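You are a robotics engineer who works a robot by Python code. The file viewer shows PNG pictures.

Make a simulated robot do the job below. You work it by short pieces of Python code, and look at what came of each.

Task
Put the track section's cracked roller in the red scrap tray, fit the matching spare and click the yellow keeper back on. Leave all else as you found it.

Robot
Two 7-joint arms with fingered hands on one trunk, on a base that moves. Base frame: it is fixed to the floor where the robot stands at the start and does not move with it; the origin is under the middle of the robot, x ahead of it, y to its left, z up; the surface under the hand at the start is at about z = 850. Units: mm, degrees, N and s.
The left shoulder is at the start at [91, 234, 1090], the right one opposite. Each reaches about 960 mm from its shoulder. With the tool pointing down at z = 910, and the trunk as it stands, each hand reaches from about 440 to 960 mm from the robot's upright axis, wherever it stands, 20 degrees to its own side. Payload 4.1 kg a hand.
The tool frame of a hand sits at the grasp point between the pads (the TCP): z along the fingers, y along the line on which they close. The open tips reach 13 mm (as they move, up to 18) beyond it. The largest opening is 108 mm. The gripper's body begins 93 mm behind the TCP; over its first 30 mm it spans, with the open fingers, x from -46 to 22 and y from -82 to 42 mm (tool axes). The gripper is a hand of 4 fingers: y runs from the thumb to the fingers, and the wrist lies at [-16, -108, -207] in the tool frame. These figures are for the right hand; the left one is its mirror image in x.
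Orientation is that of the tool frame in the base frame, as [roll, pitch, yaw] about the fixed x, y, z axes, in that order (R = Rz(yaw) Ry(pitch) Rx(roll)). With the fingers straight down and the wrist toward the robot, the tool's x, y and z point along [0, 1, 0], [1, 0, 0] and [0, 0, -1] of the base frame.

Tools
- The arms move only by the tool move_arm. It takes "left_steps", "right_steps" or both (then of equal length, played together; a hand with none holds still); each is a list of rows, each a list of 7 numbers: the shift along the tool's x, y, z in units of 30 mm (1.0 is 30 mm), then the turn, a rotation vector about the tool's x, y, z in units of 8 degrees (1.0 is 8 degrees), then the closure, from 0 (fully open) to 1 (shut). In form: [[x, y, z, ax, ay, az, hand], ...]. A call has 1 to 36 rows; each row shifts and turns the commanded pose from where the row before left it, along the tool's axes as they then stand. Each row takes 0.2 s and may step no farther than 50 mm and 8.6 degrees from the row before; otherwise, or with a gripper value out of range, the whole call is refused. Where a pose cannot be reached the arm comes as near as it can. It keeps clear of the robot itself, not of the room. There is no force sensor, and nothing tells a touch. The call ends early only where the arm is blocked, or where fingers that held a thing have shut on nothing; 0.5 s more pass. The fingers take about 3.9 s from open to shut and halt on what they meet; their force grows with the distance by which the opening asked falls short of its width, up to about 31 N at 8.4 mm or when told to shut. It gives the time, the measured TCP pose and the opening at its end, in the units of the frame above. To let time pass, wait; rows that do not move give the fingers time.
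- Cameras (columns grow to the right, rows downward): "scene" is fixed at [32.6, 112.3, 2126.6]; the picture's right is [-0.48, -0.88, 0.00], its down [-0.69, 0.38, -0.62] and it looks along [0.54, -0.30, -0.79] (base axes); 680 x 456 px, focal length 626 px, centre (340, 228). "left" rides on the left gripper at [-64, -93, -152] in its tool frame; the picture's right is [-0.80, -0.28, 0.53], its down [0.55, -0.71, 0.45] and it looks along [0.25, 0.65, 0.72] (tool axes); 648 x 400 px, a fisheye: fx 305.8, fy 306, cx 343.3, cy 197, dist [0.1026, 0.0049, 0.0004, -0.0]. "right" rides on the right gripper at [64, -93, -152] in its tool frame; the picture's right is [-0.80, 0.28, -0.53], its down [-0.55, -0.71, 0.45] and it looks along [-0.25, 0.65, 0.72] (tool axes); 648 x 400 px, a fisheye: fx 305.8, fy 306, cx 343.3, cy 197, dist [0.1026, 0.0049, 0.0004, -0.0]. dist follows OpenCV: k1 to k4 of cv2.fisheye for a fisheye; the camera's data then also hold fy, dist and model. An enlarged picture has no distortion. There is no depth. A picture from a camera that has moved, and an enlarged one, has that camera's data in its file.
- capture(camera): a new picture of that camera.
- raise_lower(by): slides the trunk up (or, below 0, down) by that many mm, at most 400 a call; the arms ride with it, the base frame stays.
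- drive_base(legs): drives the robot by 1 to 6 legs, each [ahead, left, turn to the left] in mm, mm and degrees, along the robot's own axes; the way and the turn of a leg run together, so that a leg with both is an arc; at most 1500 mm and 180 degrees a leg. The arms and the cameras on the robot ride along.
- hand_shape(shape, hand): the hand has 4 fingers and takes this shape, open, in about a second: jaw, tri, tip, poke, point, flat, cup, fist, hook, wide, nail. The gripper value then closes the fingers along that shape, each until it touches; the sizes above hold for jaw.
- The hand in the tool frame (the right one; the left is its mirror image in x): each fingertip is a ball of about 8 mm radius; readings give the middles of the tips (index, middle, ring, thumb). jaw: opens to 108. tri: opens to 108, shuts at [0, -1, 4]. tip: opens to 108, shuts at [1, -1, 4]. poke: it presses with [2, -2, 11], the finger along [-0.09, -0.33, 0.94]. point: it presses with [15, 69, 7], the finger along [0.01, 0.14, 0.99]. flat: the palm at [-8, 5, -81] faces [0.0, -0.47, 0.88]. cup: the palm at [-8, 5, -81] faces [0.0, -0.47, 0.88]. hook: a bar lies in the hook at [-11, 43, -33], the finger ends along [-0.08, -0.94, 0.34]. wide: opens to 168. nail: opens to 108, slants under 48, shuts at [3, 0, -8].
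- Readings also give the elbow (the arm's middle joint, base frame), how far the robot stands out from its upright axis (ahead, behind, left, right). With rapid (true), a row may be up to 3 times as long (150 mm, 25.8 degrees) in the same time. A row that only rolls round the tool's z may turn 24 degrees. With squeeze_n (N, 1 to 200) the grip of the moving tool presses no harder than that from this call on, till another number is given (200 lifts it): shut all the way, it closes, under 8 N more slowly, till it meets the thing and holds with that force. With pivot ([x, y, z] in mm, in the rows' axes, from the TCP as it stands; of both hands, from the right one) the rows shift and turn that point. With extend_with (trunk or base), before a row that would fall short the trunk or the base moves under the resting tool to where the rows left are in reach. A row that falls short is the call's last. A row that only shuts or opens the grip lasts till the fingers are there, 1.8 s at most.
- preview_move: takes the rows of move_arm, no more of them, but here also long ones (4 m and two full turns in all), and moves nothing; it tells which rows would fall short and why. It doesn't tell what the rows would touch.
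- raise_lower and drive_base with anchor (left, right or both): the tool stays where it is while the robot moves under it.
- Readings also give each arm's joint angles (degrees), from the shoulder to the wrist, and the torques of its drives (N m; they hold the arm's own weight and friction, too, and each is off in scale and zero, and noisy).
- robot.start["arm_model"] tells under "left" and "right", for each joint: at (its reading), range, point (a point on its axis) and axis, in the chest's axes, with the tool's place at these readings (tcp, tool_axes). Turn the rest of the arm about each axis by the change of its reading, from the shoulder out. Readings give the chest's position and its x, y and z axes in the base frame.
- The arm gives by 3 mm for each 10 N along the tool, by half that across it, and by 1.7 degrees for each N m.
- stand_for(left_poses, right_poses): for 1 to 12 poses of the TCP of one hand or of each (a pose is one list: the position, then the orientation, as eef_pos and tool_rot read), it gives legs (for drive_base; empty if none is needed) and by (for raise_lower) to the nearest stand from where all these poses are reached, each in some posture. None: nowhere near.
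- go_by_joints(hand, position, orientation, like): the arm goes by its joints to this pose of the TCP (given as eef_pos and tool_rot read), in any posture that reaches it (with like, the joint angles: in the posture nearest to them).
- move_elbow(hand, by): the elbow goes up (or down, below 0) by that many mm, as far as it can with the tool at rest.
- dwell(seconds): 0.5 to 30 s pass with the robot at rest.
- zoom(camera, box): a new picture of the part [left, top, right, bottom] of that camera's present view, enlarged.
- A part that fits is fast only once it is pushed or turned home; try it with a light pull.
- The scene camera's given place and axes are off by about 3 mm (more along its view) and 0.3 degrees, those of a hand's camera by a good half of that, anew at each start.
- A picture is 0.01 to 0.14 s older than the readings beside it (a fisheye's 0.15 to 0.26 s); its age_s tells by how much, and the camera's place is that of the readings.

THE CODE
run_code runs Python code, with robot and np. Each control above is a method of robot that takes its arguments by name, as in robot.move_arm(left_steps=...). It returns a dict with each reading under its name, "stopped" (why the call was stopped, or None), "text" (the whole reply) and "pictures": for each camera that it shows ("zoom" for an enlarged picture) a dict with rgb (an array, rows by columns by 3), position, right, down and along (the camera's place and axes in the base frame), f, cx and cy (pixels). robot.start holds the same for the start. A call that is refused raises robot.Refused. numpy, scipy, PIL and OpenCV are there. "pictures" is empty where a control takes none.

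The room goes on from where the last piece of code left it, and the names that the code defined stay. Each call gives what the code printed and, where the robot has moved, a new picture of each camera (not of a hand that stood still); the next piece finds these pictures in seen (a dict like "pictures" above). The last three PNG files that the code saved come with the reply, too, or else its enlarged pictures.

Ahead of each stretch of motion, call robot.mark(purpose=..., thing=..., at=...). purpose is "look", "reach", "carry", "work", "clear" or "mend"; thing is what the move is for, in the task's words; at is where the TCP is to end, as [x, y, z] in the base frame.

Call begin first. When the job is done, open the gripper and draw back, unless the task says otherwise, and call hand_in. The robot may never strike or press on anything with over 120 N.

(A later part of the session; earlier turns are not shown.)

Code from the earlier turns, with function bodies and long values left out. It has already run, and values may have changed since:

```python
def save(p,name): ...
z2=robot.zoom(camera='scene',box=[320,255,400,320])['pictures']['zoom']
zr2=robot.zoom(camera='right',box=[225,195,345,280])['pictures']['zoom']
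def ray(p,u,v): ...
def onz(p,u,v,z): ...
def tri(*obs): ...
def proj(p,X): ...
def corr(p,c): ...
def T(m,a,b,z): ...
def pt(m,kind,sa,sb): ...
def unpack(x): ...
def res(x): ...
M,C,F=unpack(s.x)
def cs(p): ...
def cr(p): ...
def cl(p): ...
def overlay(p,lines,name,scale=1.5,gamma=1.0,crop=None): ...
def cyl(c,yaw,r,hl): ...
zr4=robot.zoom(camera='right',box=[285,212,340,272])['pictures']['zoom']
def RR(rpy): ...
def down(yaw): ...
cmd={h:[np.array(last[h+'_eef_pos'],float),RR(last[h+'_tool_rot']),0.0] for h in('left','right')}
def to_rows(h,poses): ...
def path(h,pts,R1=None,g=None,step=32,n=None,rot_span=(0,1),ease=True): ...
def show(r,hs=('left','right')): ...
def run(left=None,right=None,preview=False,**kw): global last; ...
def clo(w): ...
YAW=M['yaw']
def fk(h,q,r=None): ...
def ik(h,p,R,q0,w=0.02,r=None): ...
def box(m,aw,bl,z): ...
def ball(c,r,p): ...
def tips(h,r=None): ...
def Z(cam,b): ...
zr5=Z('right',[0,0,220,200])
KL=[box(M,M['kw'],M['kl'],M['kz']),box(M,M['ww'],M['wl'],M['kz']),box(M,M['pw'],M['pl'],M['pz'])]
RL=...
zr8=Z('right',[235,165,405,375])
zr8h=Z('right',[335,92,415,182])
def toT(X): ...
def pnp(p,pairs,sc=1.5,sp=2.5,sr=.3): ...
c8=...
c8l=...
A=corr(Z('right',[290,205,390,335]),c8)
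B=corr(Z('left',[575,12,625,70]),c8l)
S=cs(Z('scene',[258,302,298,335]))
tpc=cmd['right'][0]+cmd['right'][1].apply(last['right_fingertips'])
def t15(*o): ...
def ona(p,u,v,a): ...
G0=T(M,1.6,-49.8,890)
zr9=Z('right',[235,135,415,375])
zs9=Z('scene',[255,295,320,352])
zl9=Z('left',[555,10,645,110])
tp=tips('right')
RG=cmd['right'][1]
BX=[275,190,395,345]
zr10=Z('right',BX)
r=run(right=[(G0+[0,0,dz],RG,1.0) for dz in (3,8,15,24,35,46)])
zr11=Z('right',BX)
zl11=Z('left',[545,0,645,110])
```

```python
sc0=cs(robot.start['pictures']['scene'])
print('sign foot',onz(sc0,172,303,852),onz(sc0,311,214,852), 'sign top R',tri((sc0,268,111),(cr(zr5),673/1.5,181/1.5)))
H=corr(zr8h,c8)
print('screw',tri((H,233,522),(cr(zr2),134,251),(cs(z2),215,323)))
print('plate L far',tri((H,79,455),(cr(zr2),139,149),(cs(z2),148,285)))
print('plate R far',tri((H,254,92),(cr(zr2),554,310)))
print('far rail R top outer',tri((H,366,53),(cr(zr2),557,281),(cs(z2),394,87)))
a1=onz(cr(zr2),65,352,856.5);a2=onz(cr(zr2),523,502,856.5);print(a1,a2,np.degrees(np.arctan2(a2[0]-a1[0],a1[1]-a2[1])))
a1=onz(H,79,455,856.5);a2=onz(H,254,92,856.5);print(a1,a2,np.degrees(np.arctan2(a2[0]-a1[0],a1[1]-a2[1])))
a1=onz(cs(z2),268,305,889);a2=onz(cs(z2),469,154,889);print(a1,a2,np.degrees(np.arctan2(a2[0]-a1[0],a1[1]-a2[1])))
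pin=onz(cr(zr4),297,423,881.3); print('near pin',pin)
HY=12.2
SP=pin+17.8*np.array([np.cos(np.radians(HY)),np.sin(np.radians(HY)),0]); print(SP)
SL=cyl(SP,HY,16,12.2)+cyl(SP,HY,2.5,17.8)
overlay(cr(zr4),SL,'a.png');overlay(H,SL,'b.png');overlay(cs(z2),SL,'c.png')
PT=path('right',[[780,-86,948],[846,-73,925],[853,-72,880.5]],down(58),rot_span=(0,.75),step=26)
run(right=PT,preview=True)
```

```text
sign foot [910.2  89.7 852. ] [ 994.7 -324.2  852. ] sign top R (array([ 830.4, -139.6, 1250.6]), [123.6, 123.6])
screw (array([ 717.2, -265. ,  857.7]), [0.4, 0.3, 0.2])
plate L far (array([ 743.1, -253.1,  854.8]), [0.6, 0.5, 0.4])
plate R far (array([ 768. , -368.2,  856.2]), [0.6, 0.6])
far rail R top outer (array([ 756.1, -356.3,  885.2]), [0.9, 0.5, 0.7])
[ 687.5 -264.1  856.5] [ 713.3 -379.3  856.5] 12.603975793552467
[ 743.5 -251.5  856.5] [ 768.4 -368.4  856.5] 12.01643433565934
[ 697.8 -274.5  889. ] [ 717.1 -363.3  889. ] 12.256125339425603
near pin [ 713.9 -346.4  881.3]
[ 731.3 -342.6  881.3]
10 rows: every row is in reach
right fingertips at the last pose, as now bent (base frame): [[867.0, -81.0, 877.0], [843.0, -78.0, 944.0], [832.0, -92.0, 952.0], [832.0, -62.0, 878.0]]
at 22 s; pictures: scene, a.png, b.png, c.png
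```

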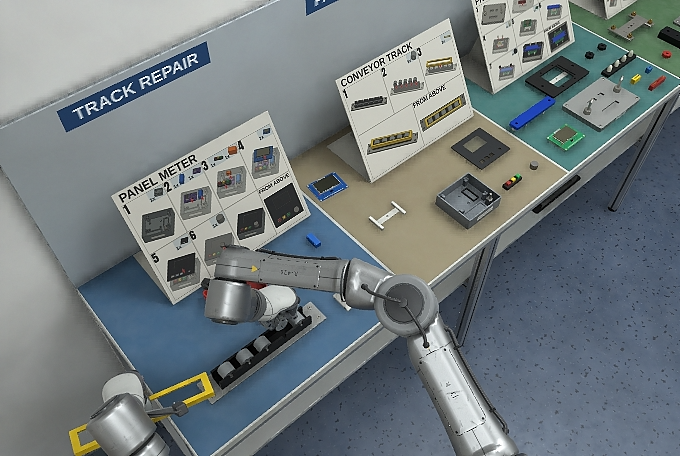

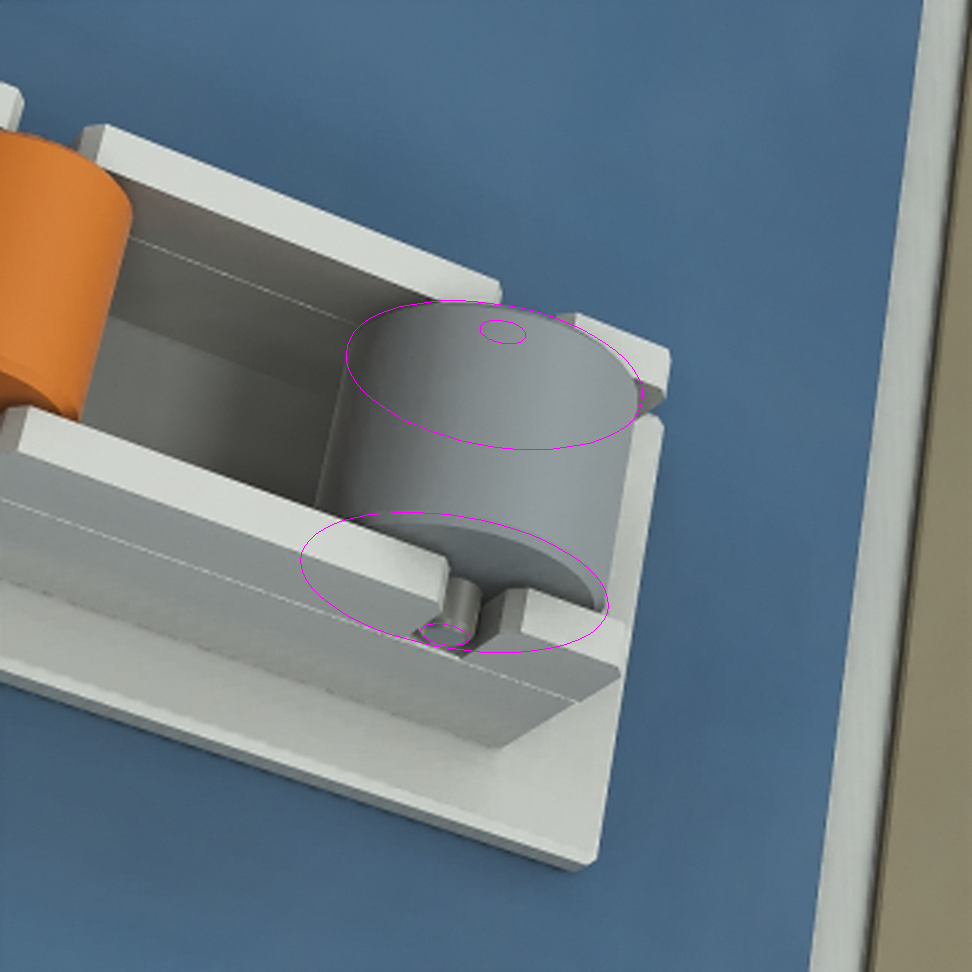

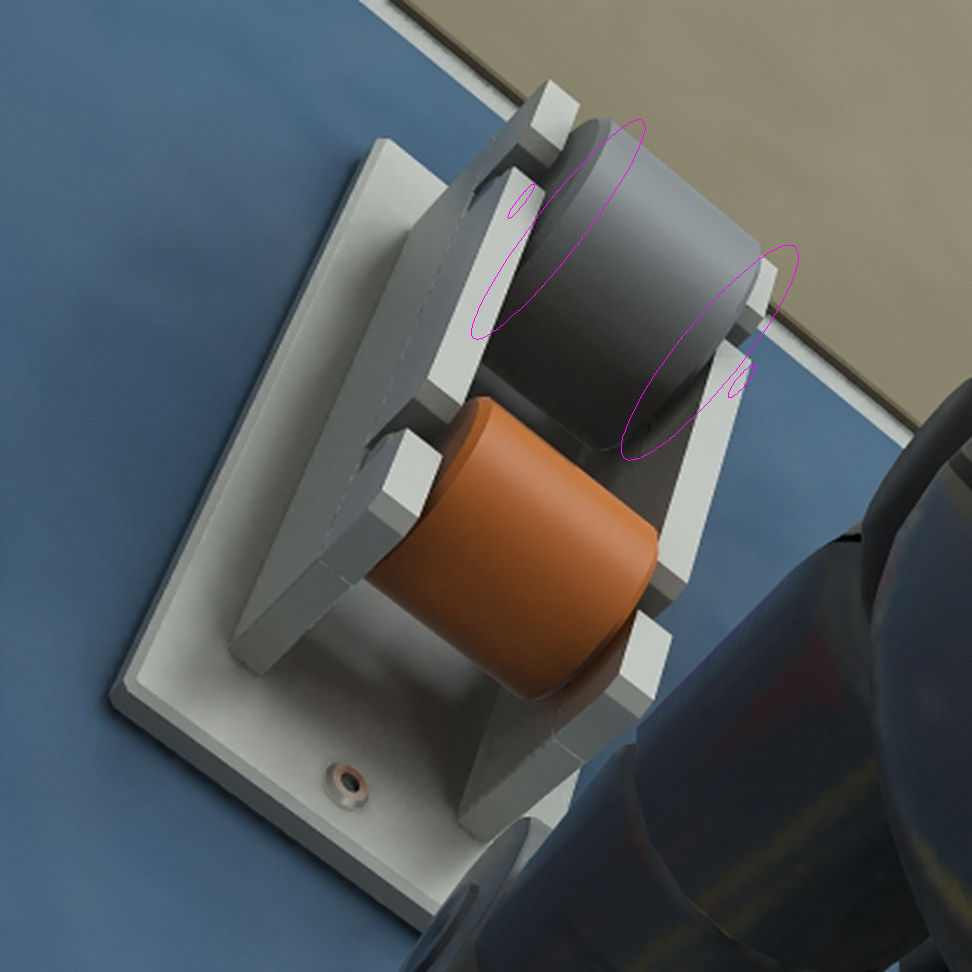

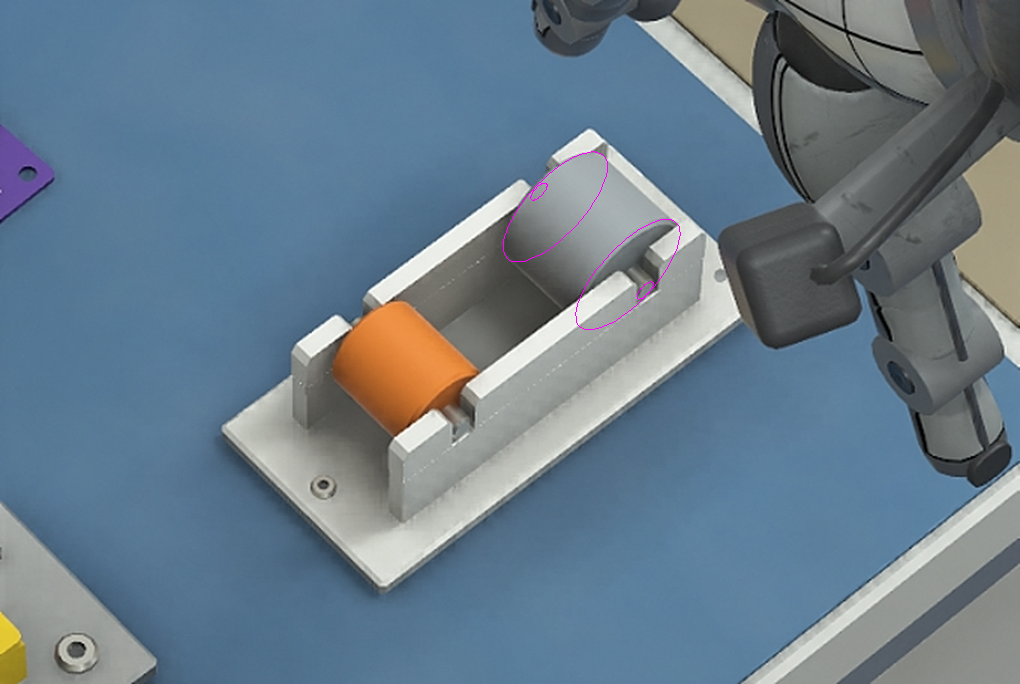

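```python
PT=path('right',[[780,-86,948],[846,-73,925],[853,-72,881]],down(58),rot_span=(0,.75),n=12)
robot.mark(purpose='carry',thing='cracked roller',at=[853.,-72.,881.])
r=run(right=PT)
zt=Z('right',[200,130,440,380]); zt2=Z('left',[435,0,545,95]); overlay(zt,[],'a.png',scale=1.2,gamma=.8); overlay(zt2,[],'b.png',scale=1.2)
pin=onz(cr(zr4),297,423,877.3); SP=pin+17.6*np.array([np.cos(np.radians(HY)),np.sin(np.radians(HY)),0]); print(SP)
SL=cyl(SP,HY,16,12.2)+cyl(SP,HY,2.5,17.8); overlay(H,SL,'c.png',scale=1.2)
```

```text
t 25.2 stopped None
right pos [851.8, -70.9, 880.4] cmd [853. -72. 881.] rot [179.7, 0.0, 58.3] gap 23.1 
  tips [[0.5, 19.0, 4.1], [-9.0, -2.9, -63.4], [-27.7, -5.2, -70.7], [-0.7, -20.5, 3.4]] 
  q [97.5, 21.1, -93.8, 33.7, -102.8, 69.5, -110.7] tq [31.19, 9.72, 3.79, -2.54, 0.19, -0.5, 0.23] elbow [472.4, -214.1, 1139.9]
[ 733.4 -343.9  877.3]
at 25 s; pictures: scene, right, a.png, b.png, c.png
```

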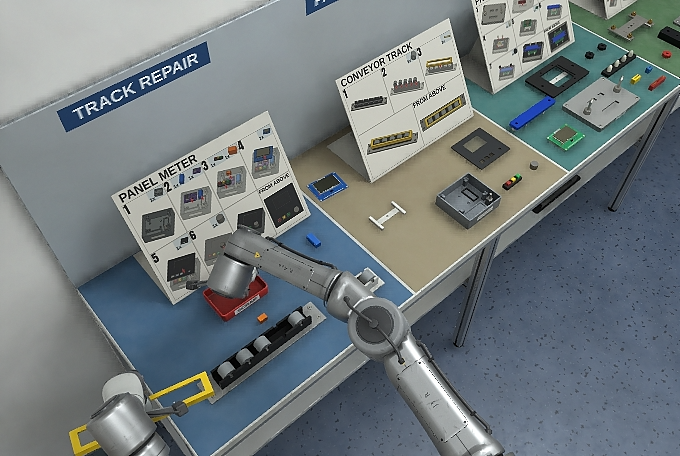

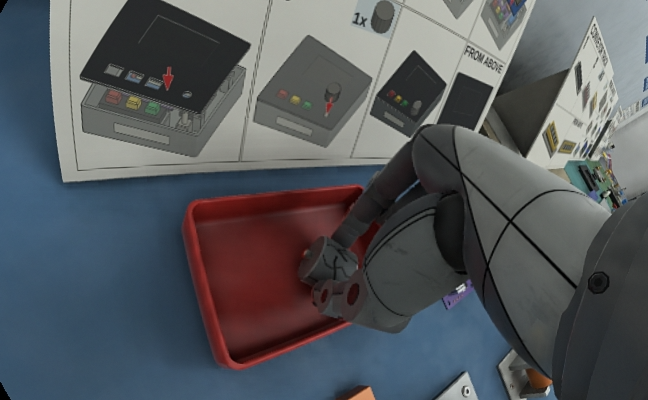

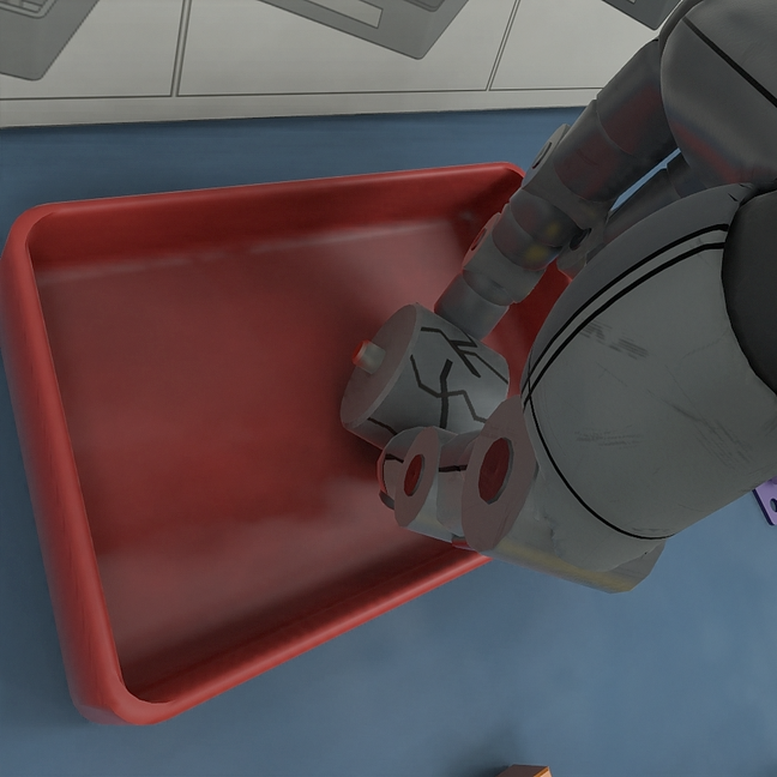

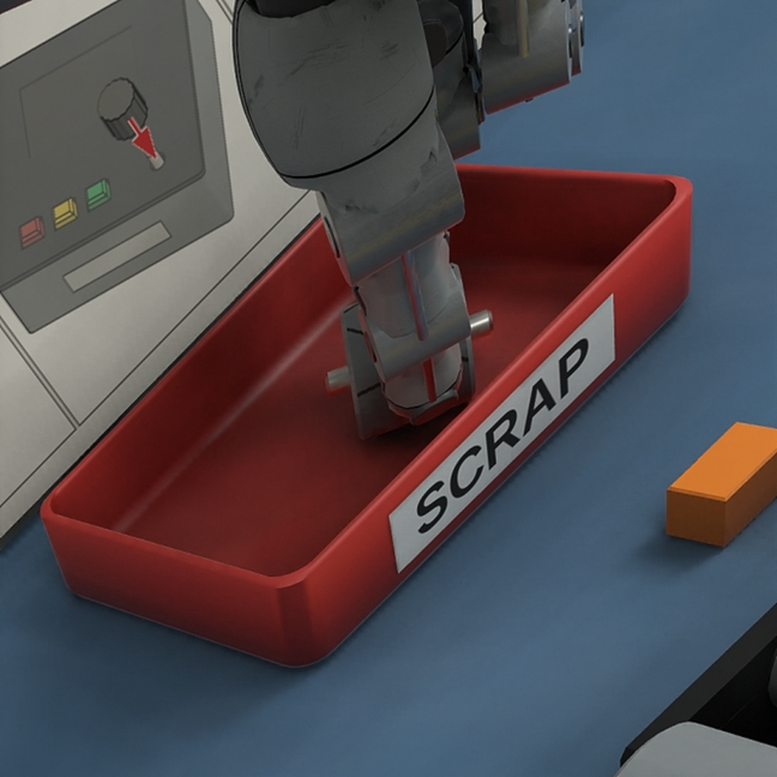

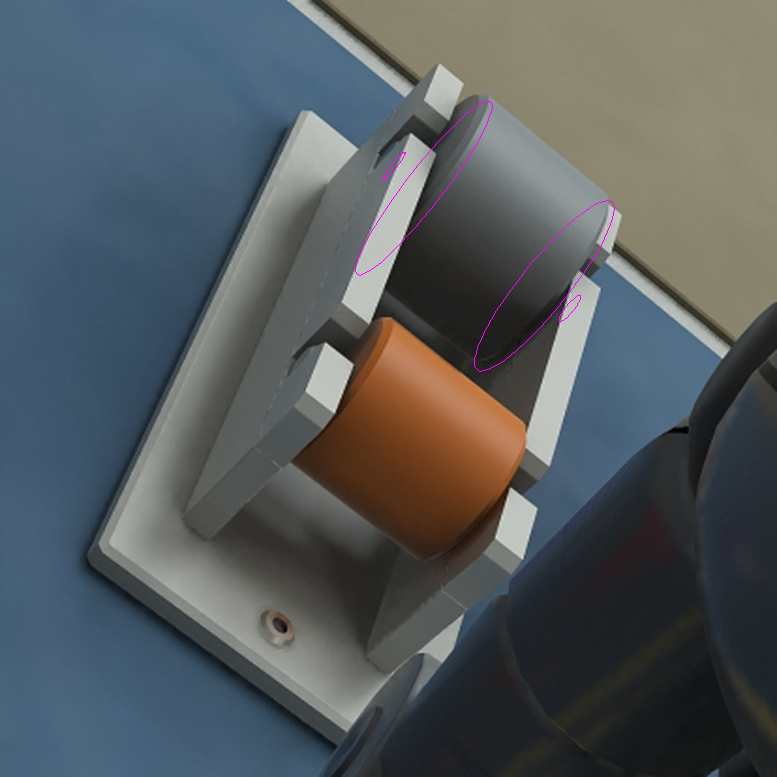

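```python
SP=np.array([733.7,-344.5,877.5]); OFF=G0-T(M,0,-48,881.3); S0=SP+OFF; print(S0)
robot.mark(purpose='clear',thing='cracked roller',at=[853.,-72.,880.])
p0=cmd['right'][0]+[0,0,-1.0]
r=run(right=[(p0,cmd['right'][1],1.0),(p0,cmd['right'][1],clo(39))])
robot.mark(purpose='reach',thing='matching spare roller',at=[float(a) for a in S0])
PS=path('right',[[851,-74,922],[800,-190,955],S0+[3,8,52],S0+[0,0,28]],RG,clo(39),rot_span=(.12,.88),step=34)
pv=run(right=PS,preview=True)
if 'every row' in pv['text']:
    r=run(right=PS); r_s1=r
    zr12=Z('right',[250,170,400,370]); zs12=Z('scene',[325,255,395,320])
    SL=cyl(SP,HY,16,12.2)+cyl(SP,HY,2.5,17.8); tp=tips('right')
    overlay(corr(zr12,c8),SL+[ball(t,8,zr12) for t in tp[[0,3]]],'a.png',gamma=.9); overlay(cs(zs12),SL+[ball(t,8,zs12) for t in tp[[0,3]]],'b.png',gamma=.9)
```

```text
[ 735.6 -345.9  886.2]
t 27.1 stopped None
right pos [851.8, -71.3, 880.2] cmd [853. -72. 880.] rot [179.7, -0.1, 58.3] gap 37.3 
  tips [[-0.2, 27.9, 5.8], [-9.0, -4.3, -50.8], [-26.5, -8.2, -60.0], [-2.4, -27.0, 2.7]] 
  q [97.5, 21.1, -93.8, 33.7, -102.8, 69.5, -110.6] tq [30.42, 9.14, 4.12, -2.32, 0.28, -0.49, 0.19] elbow [472.4, -214.1, 1139.9]
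14 rows: every row is in reach
right fingertips at the last pose, as now bent (base frame): [[740.0, -373.0, 910.0], [724.0, -344.0, 966.0], [706.0, -344.0, 975.0], [726.0, -319.0, 912.0]]
t 30.5 stopped None
right pos [733.6, -347.6, 914.9] cmd [ 735.6 -345.9  914.2] rot [-179.7, 0.1, 12.0] gap 37.2 
  tips [[-0.2, 27.9, 5.8], [-9.0, -4.3, -50.8], [-26.5, -8.2, -60.0], [-2.4, -27.0, 2.7]] 
  q [99.5, 53.7, -100.5, 65.5, -101.3, 91.1, -72.7] tq [26.64, 5.45, 5.99, -2.53, 0.11, 0.03, 0.15] elbow [416.7, -412.9, 1204.2]
at 31 s; pictures: scene, right, a.png, b.png
```

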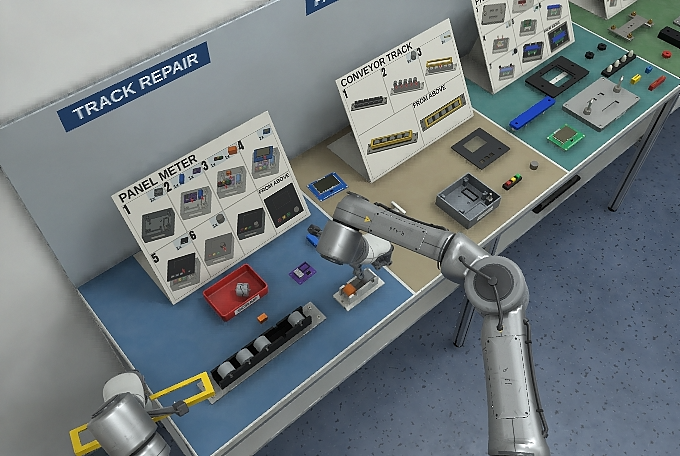

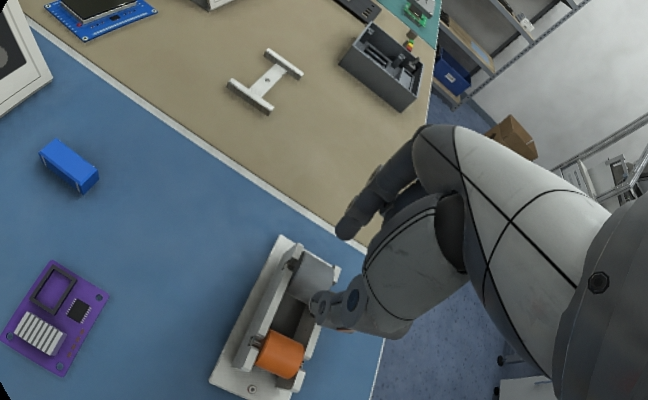

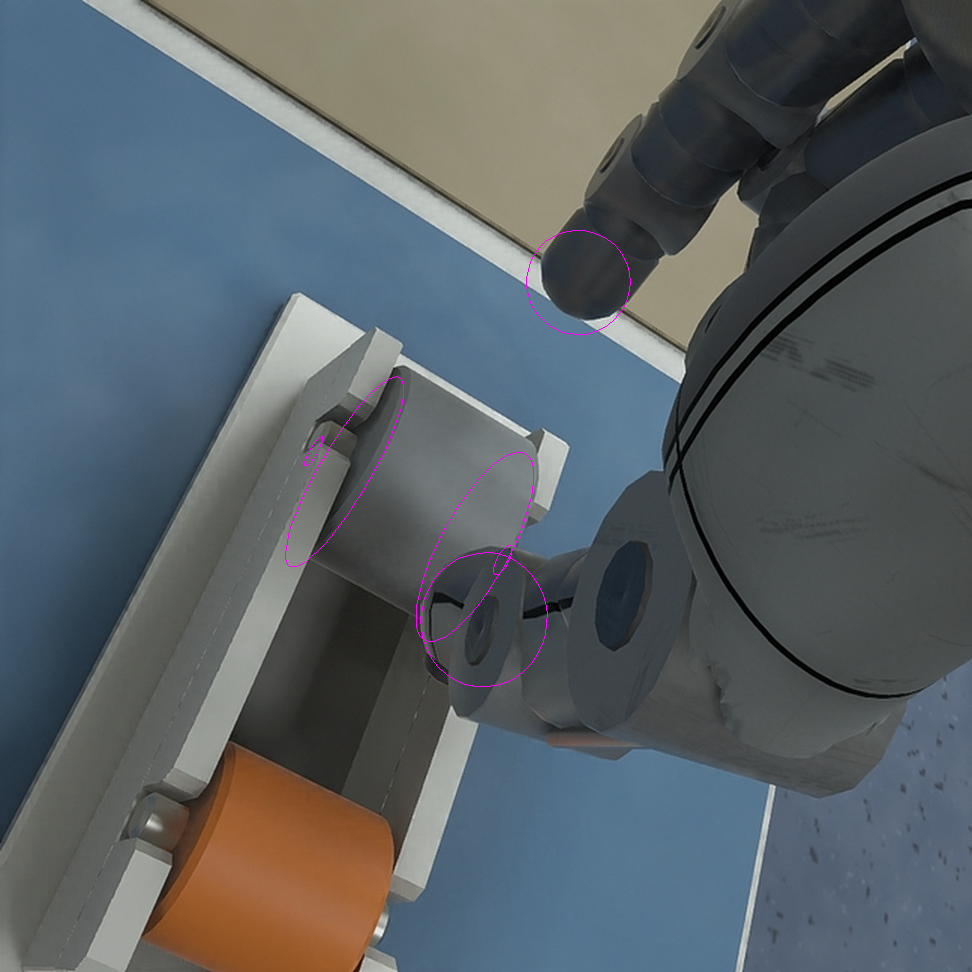

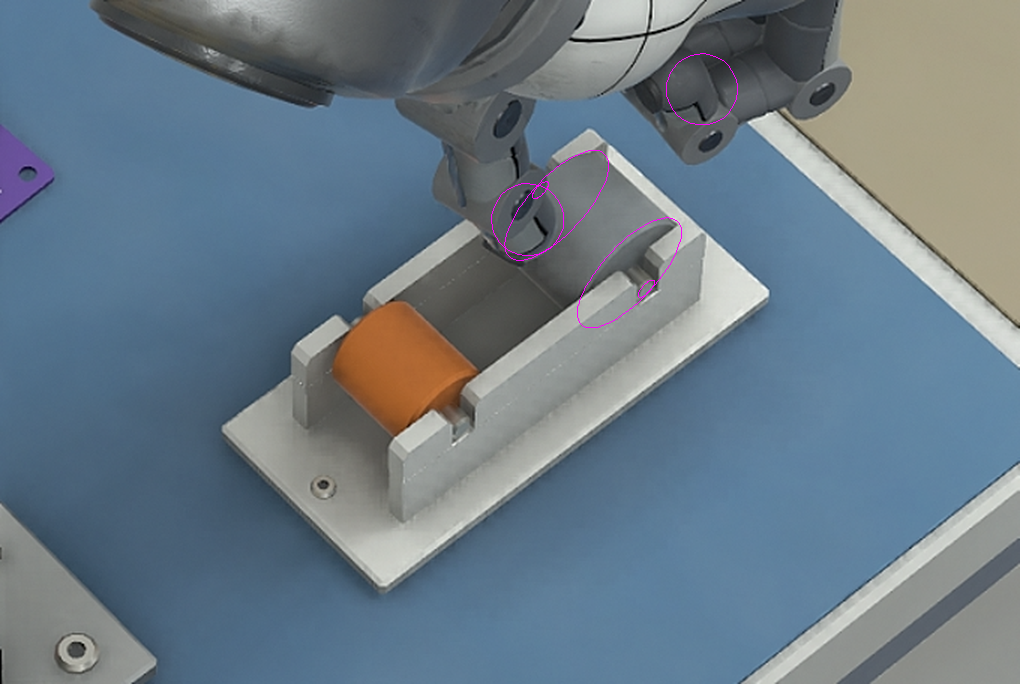

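```python
def rel(p,u,v,dz):
    o,d=ray(p,u/1.5,v/1.5); w=d*(-dz/d[2]); return toT(o+w)-toT(o)
hz=152+8.7
print(rel(zr10,309,375,hz),rel(zr9,423,450,hz),rel(zr8,346,425,hz+35),rel(zr12,315,437,hz+28))
print(zr10['along'].tolist(),zr12['along'].tolist())
```

```text
[ -46.8  -89.6 -160.7] [ -47.5  -89.5 -160.7] [ -45.   -93.3 -195.7] [ -45.5  -87.3 -188.7]
[-0.1105, -0.6894, -0.7159] [-0.1086, -0.6853, -0.7201]
at 31 s; pictures: none, as the robot has not moved
```

```python
ea=T(M,1,0,0)-T(M,0,0,0); eb=T(M,0,1,0)-T(M,0,0,0); ez=np.array([0,0,1.])
S1=S0+0.8*ea+0.9*eb
robot.mark(purpose='reach',thing='matching spare roller',at=[float(a) for a in S1])
P=path('right',[S1+14*ez,S1],g=clo(36),n=5); P+=[(S1,RG,clo(36)),(S1,RG,1.0)]
r=run(right=P,squeeze_n=12)
zr13=Z('right',BX)
overlay(zr13,[],'a.png',gamma=.8)
if 19<r['right_finger_gap']<28:
    robot.mark(purpose='carry',thing='matching spare roller',at=[float(a) for a in G0])
    r=run(right=[(S1+dz*ez,RG,1.0) for dz in (3,8,15,24,35,46)])
    zr14=Z('right',BX); overlay(zr14,[],'b.png',gamma=.8)
```

```text
t 33.3 stopped None
right pos [735.7, -347.2, 886.7] cmd [ 736.2 -344.9  886.2] rot [-179.8, 0.1, 12.0] gap 23.8 
  tips [[-0.5, 17.4, 4.7], [-9.0, -3.7, -58.5], [-26.6, -6.4, -66.7], [-1.5, -21.4, 3.4]] 
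  q [97.2, 52.7, -100.8, 65.4, -102.1, 89.4, -71.0] tq [27.72, 5.3, 6.54, -1.81, 0.39, -0.07, 0.25] elbow [418.6, -413.0, 1189.3]
t 35.0 stopped None
right pos [734.8, -344.7, 934.2] cmd [ 736.2 -344.9  932.2] rot [-179.7, 0.1, 12.0] gap 23.5 
  tips [[-0.9, 19.6, 3.7], [-8.6, -3.2, -63.2], [-27.2, -4.2, -71.7], [-1.5, -21.4, 3.4]] 
  q [100.6, 53.8, -100.0, 64.8, -101.0, 92.5, -73.8] tq [27.47, 5.99, 6.53, -3.29, 0.16, 0.11, 0.22] elbow [413.5, -408.9, 1210.0]
at 35 s; pictures: scene, right, a.png, b.png
```

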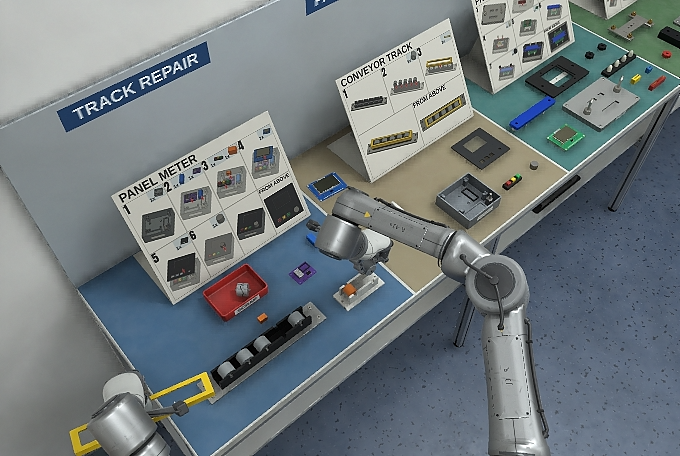

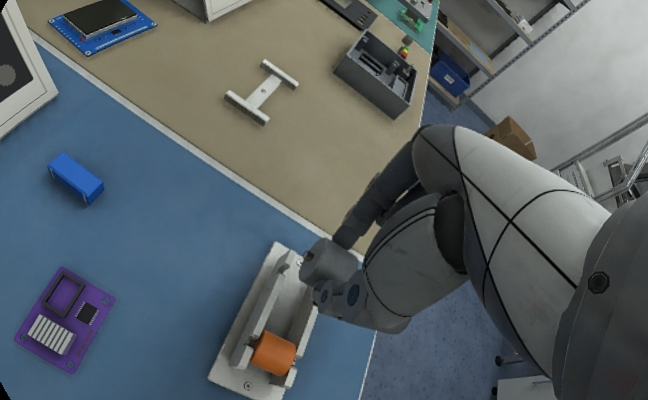

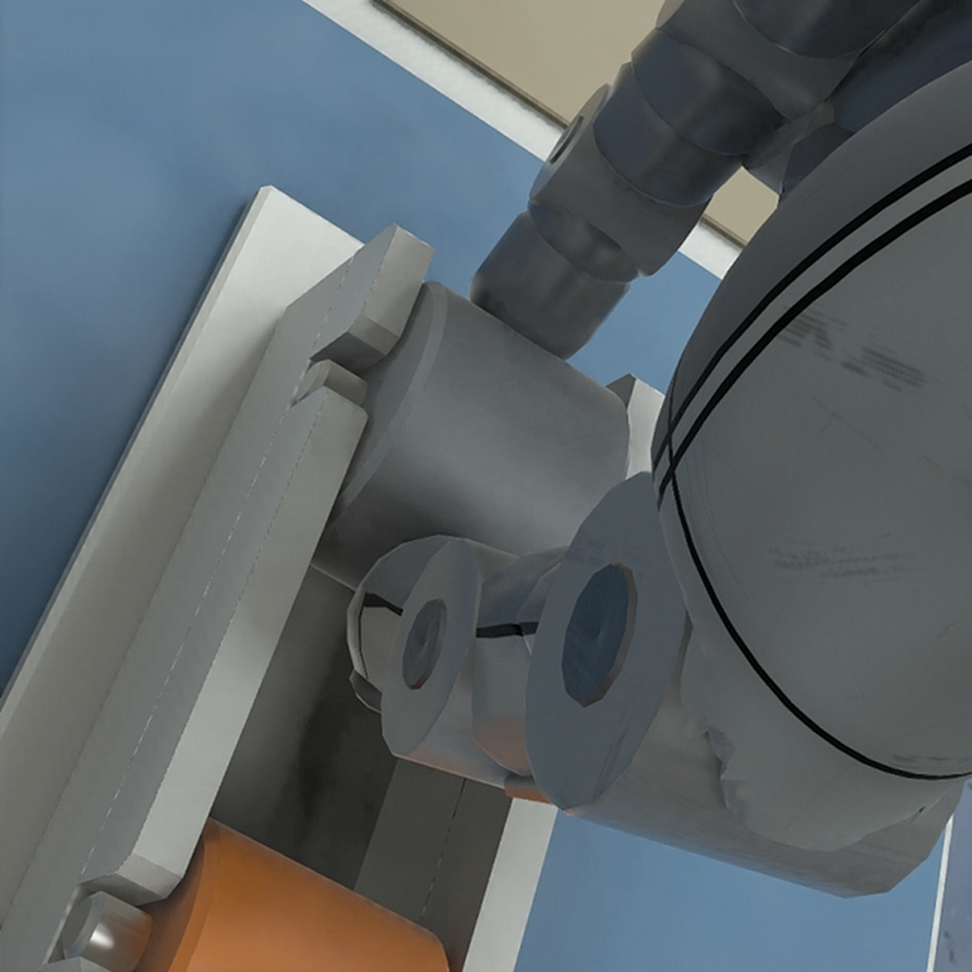

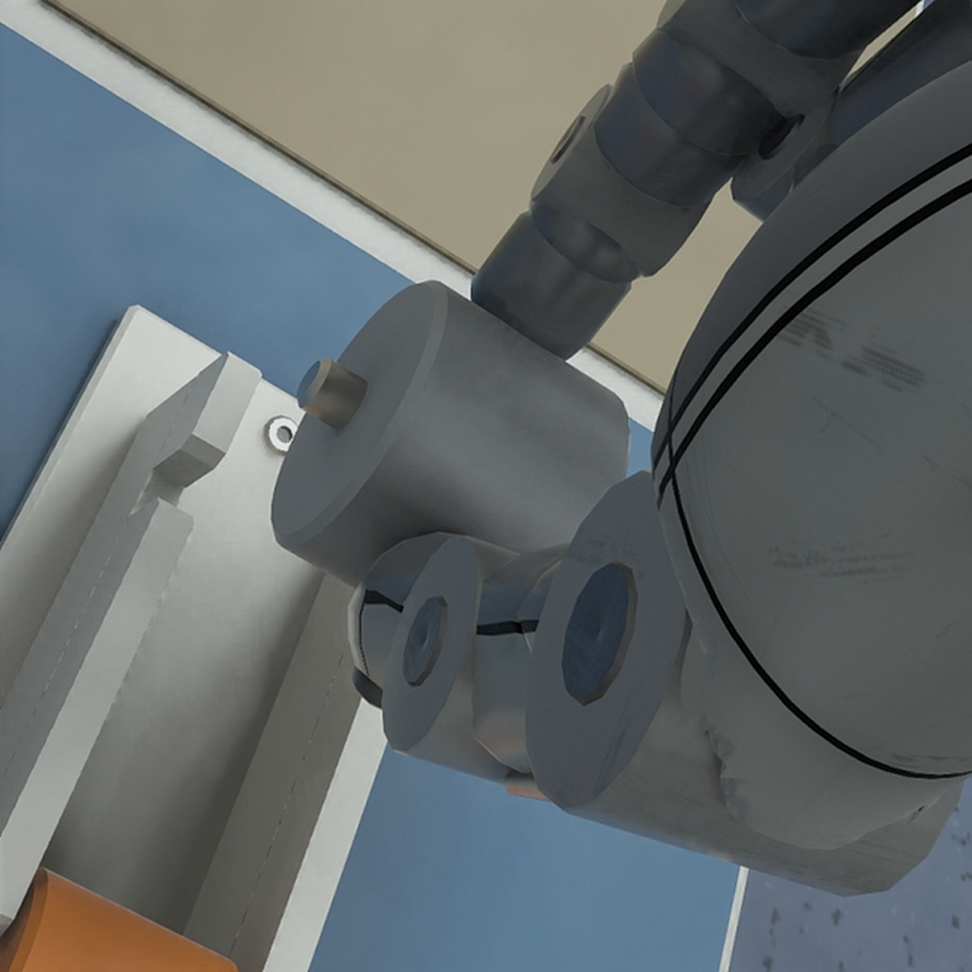

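```python
dl=rel(zr10,313,385,hz)-rel(zr10,309,375,hz); print(dl)
G1=G0-dl[0]*ea-dl[1]*eb
robot.mark(purpose='carry',thing='matching spare roller',at=[float(a) for a in G1])
PG=path('right',[[720,-230,948],G1+46*ez-14*eb,G1+27*ez],step=32)
pv=run(right=PG,preview=True)
if 'every row' in pv['text']:
    r=run(right=PG)
    zr15=Z('right',BX); zl15=Z('left',[565,15,640,100]); zs15=Z('scene',[258,298,312,345])
    HL=cyl(T(M,0,-48,881.3+27),YAW,16,12.2)+cyl(T(M,0,-48,881.3+27),YAW,2.5,17.8)
    PN=[]
    for i in range(-2,3): PN+=cyl(T(M,0,48*i,881.3),YAW,2.5,17.8)
    overlay(corr(zr15,c8),HL+PN,'a.png',gamma=.7); overlay(corr(zl15,c8l),HL+PN,'b.png',gamma=.7); overlay(cs(zs15),HL+PN,'c.png',gamma=.7)
```

```text
[-0.8  0.7  0. ]
11 rows: every row is in reach
right fingertips at the last pose, as now bent (base frame): [[705.0, -117.0, 913.0], [692.0, -97.0, 980.0], [674.0, -99.0, 988.0], [696.0, -78.0, 914.0]]
t 37.7 stopped None
right pos [702.0, -97.7, 916.7] cmd [703.7 -98.5 917. ] rot [179.9, 0.1, 11.9] gap 23.6 
  tips [[-0.9, 19.6, 3.7], [-8.6, -3.2, -63.2], [-27.2, -4.2, -71.7], [-1.5, -21.4, 3.4]] 
  q [103.7, 29.5, -95.8, 60.8, -95.7, 103.0, -55.3] tq [28.74, 8.78, 6.13, -2.19, 0.25, 0.15, 0.21] elbow [460.4, -253.6, 1193.4]
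at 38 s; pictures: scene, right, a.png, b.png, c.png
```

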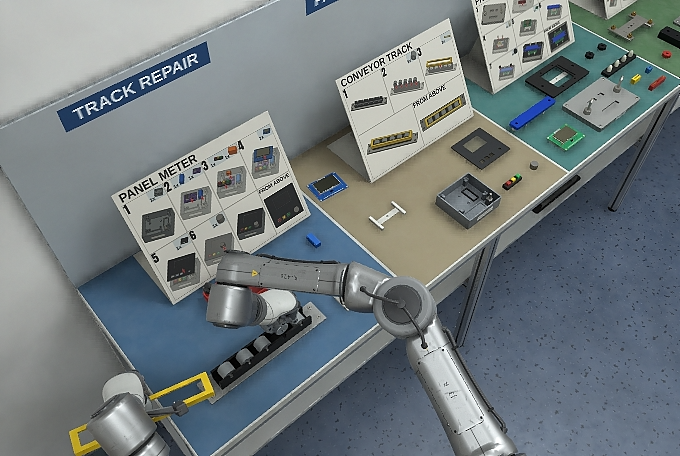

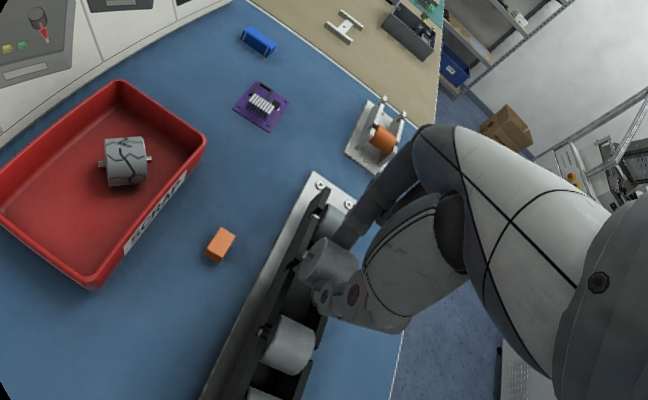

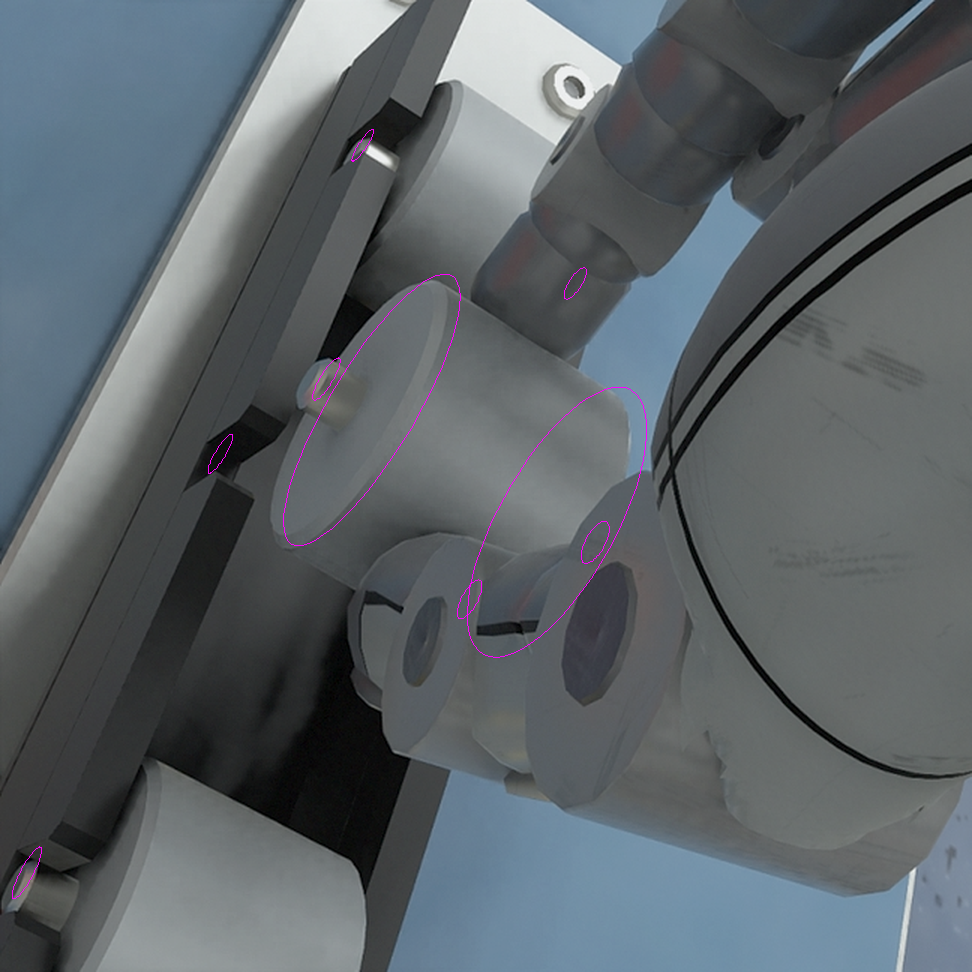

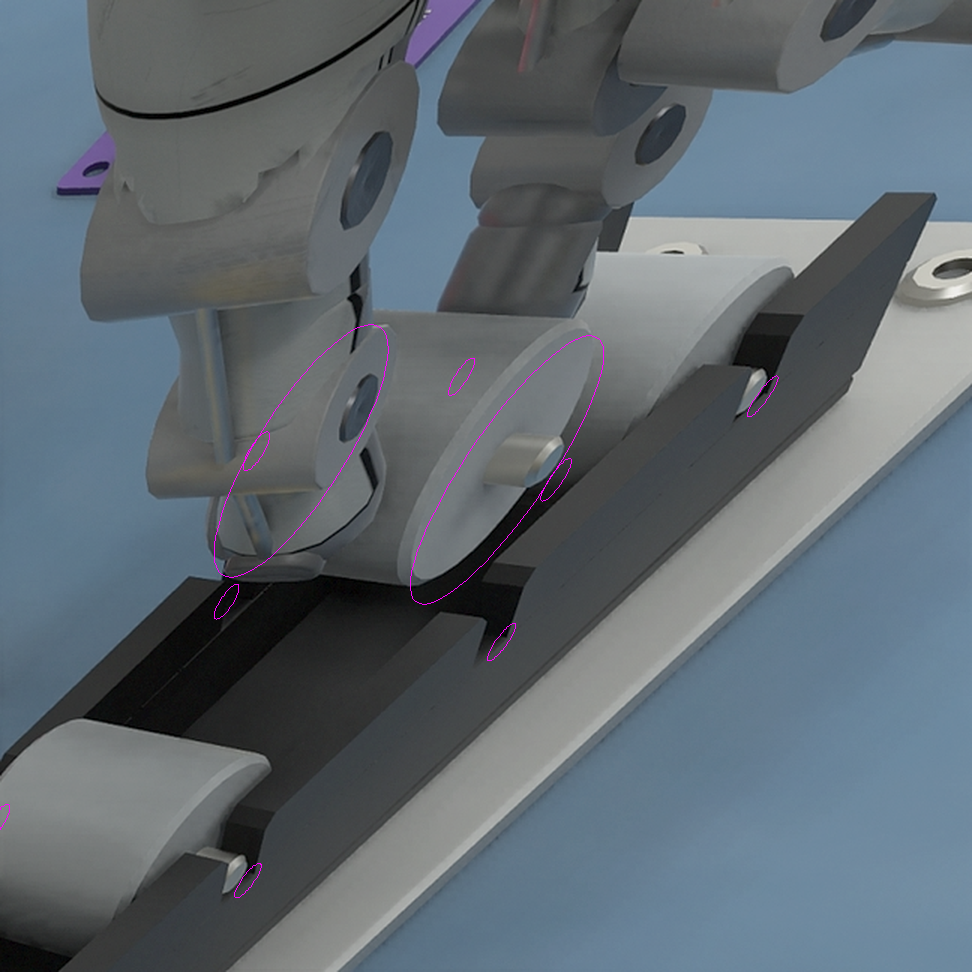

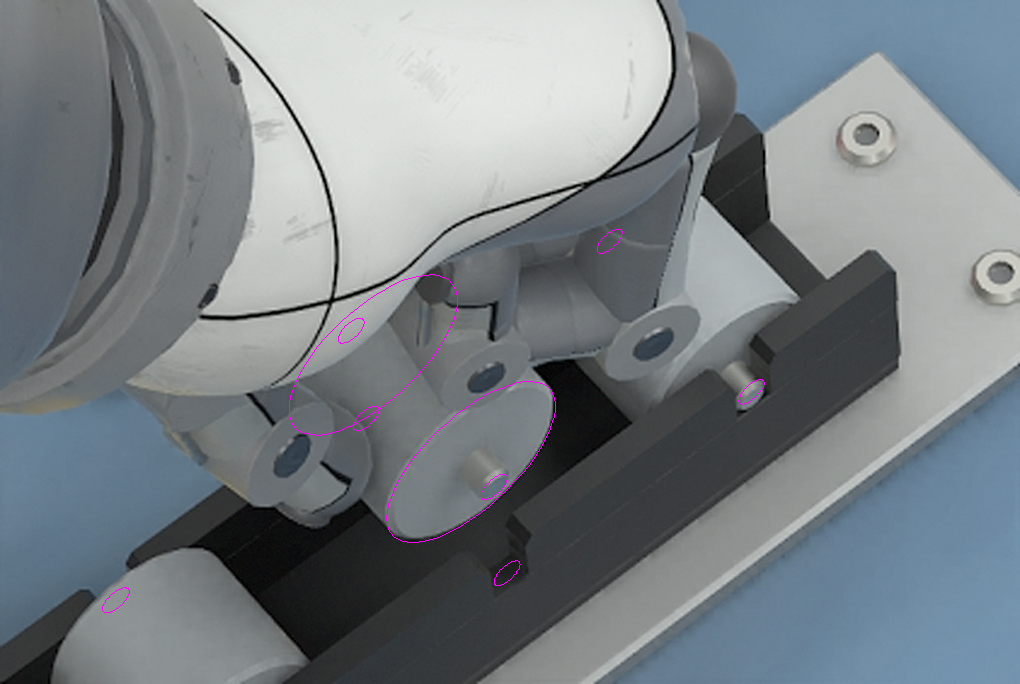

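```python
G2=G1-0.3*ea+0.1*eb
r=run(right=[(G2+dz*ez,RG,1.0) for dz in (23,18,13,9,6,3,1,-0.7)])
zr16=Z('right',BX); zl16=Z('left',[565,15,640,100]); zs16=Z('scene',[255,298,312,352])
overlay(zr16,[],'a.png',gamma=.7); overlay(zl16,[],'b.png',gamma=.7); overlay(cs(zs16),PN,'c.png',gamma=.7)
```

```text
t 39.8 stopped None
right pos [701.0, -98.2, 891.1] cmd [703.4 -98.5 889.3] rot [-180.0, 0.0, 11.9] gap 23.8 
  tips [[-0.5, 18.1, 3.6], [-8.6, -3.2, -63.2], [-27.2, -4.2, -71.7], [-1.5, -21.4, 3.4]] 
  q [101.7, 29.0, -96.3, 61.4, -96.5, 101.3, -53.7] tq [26.13, 7.98, 4.82, -2.28, 0.36, 0.29, 0.11] elbow [465.6, -255.8, 1183.4]
at 40 s; pictures: scene, right, a.png, b.png, c.png
```

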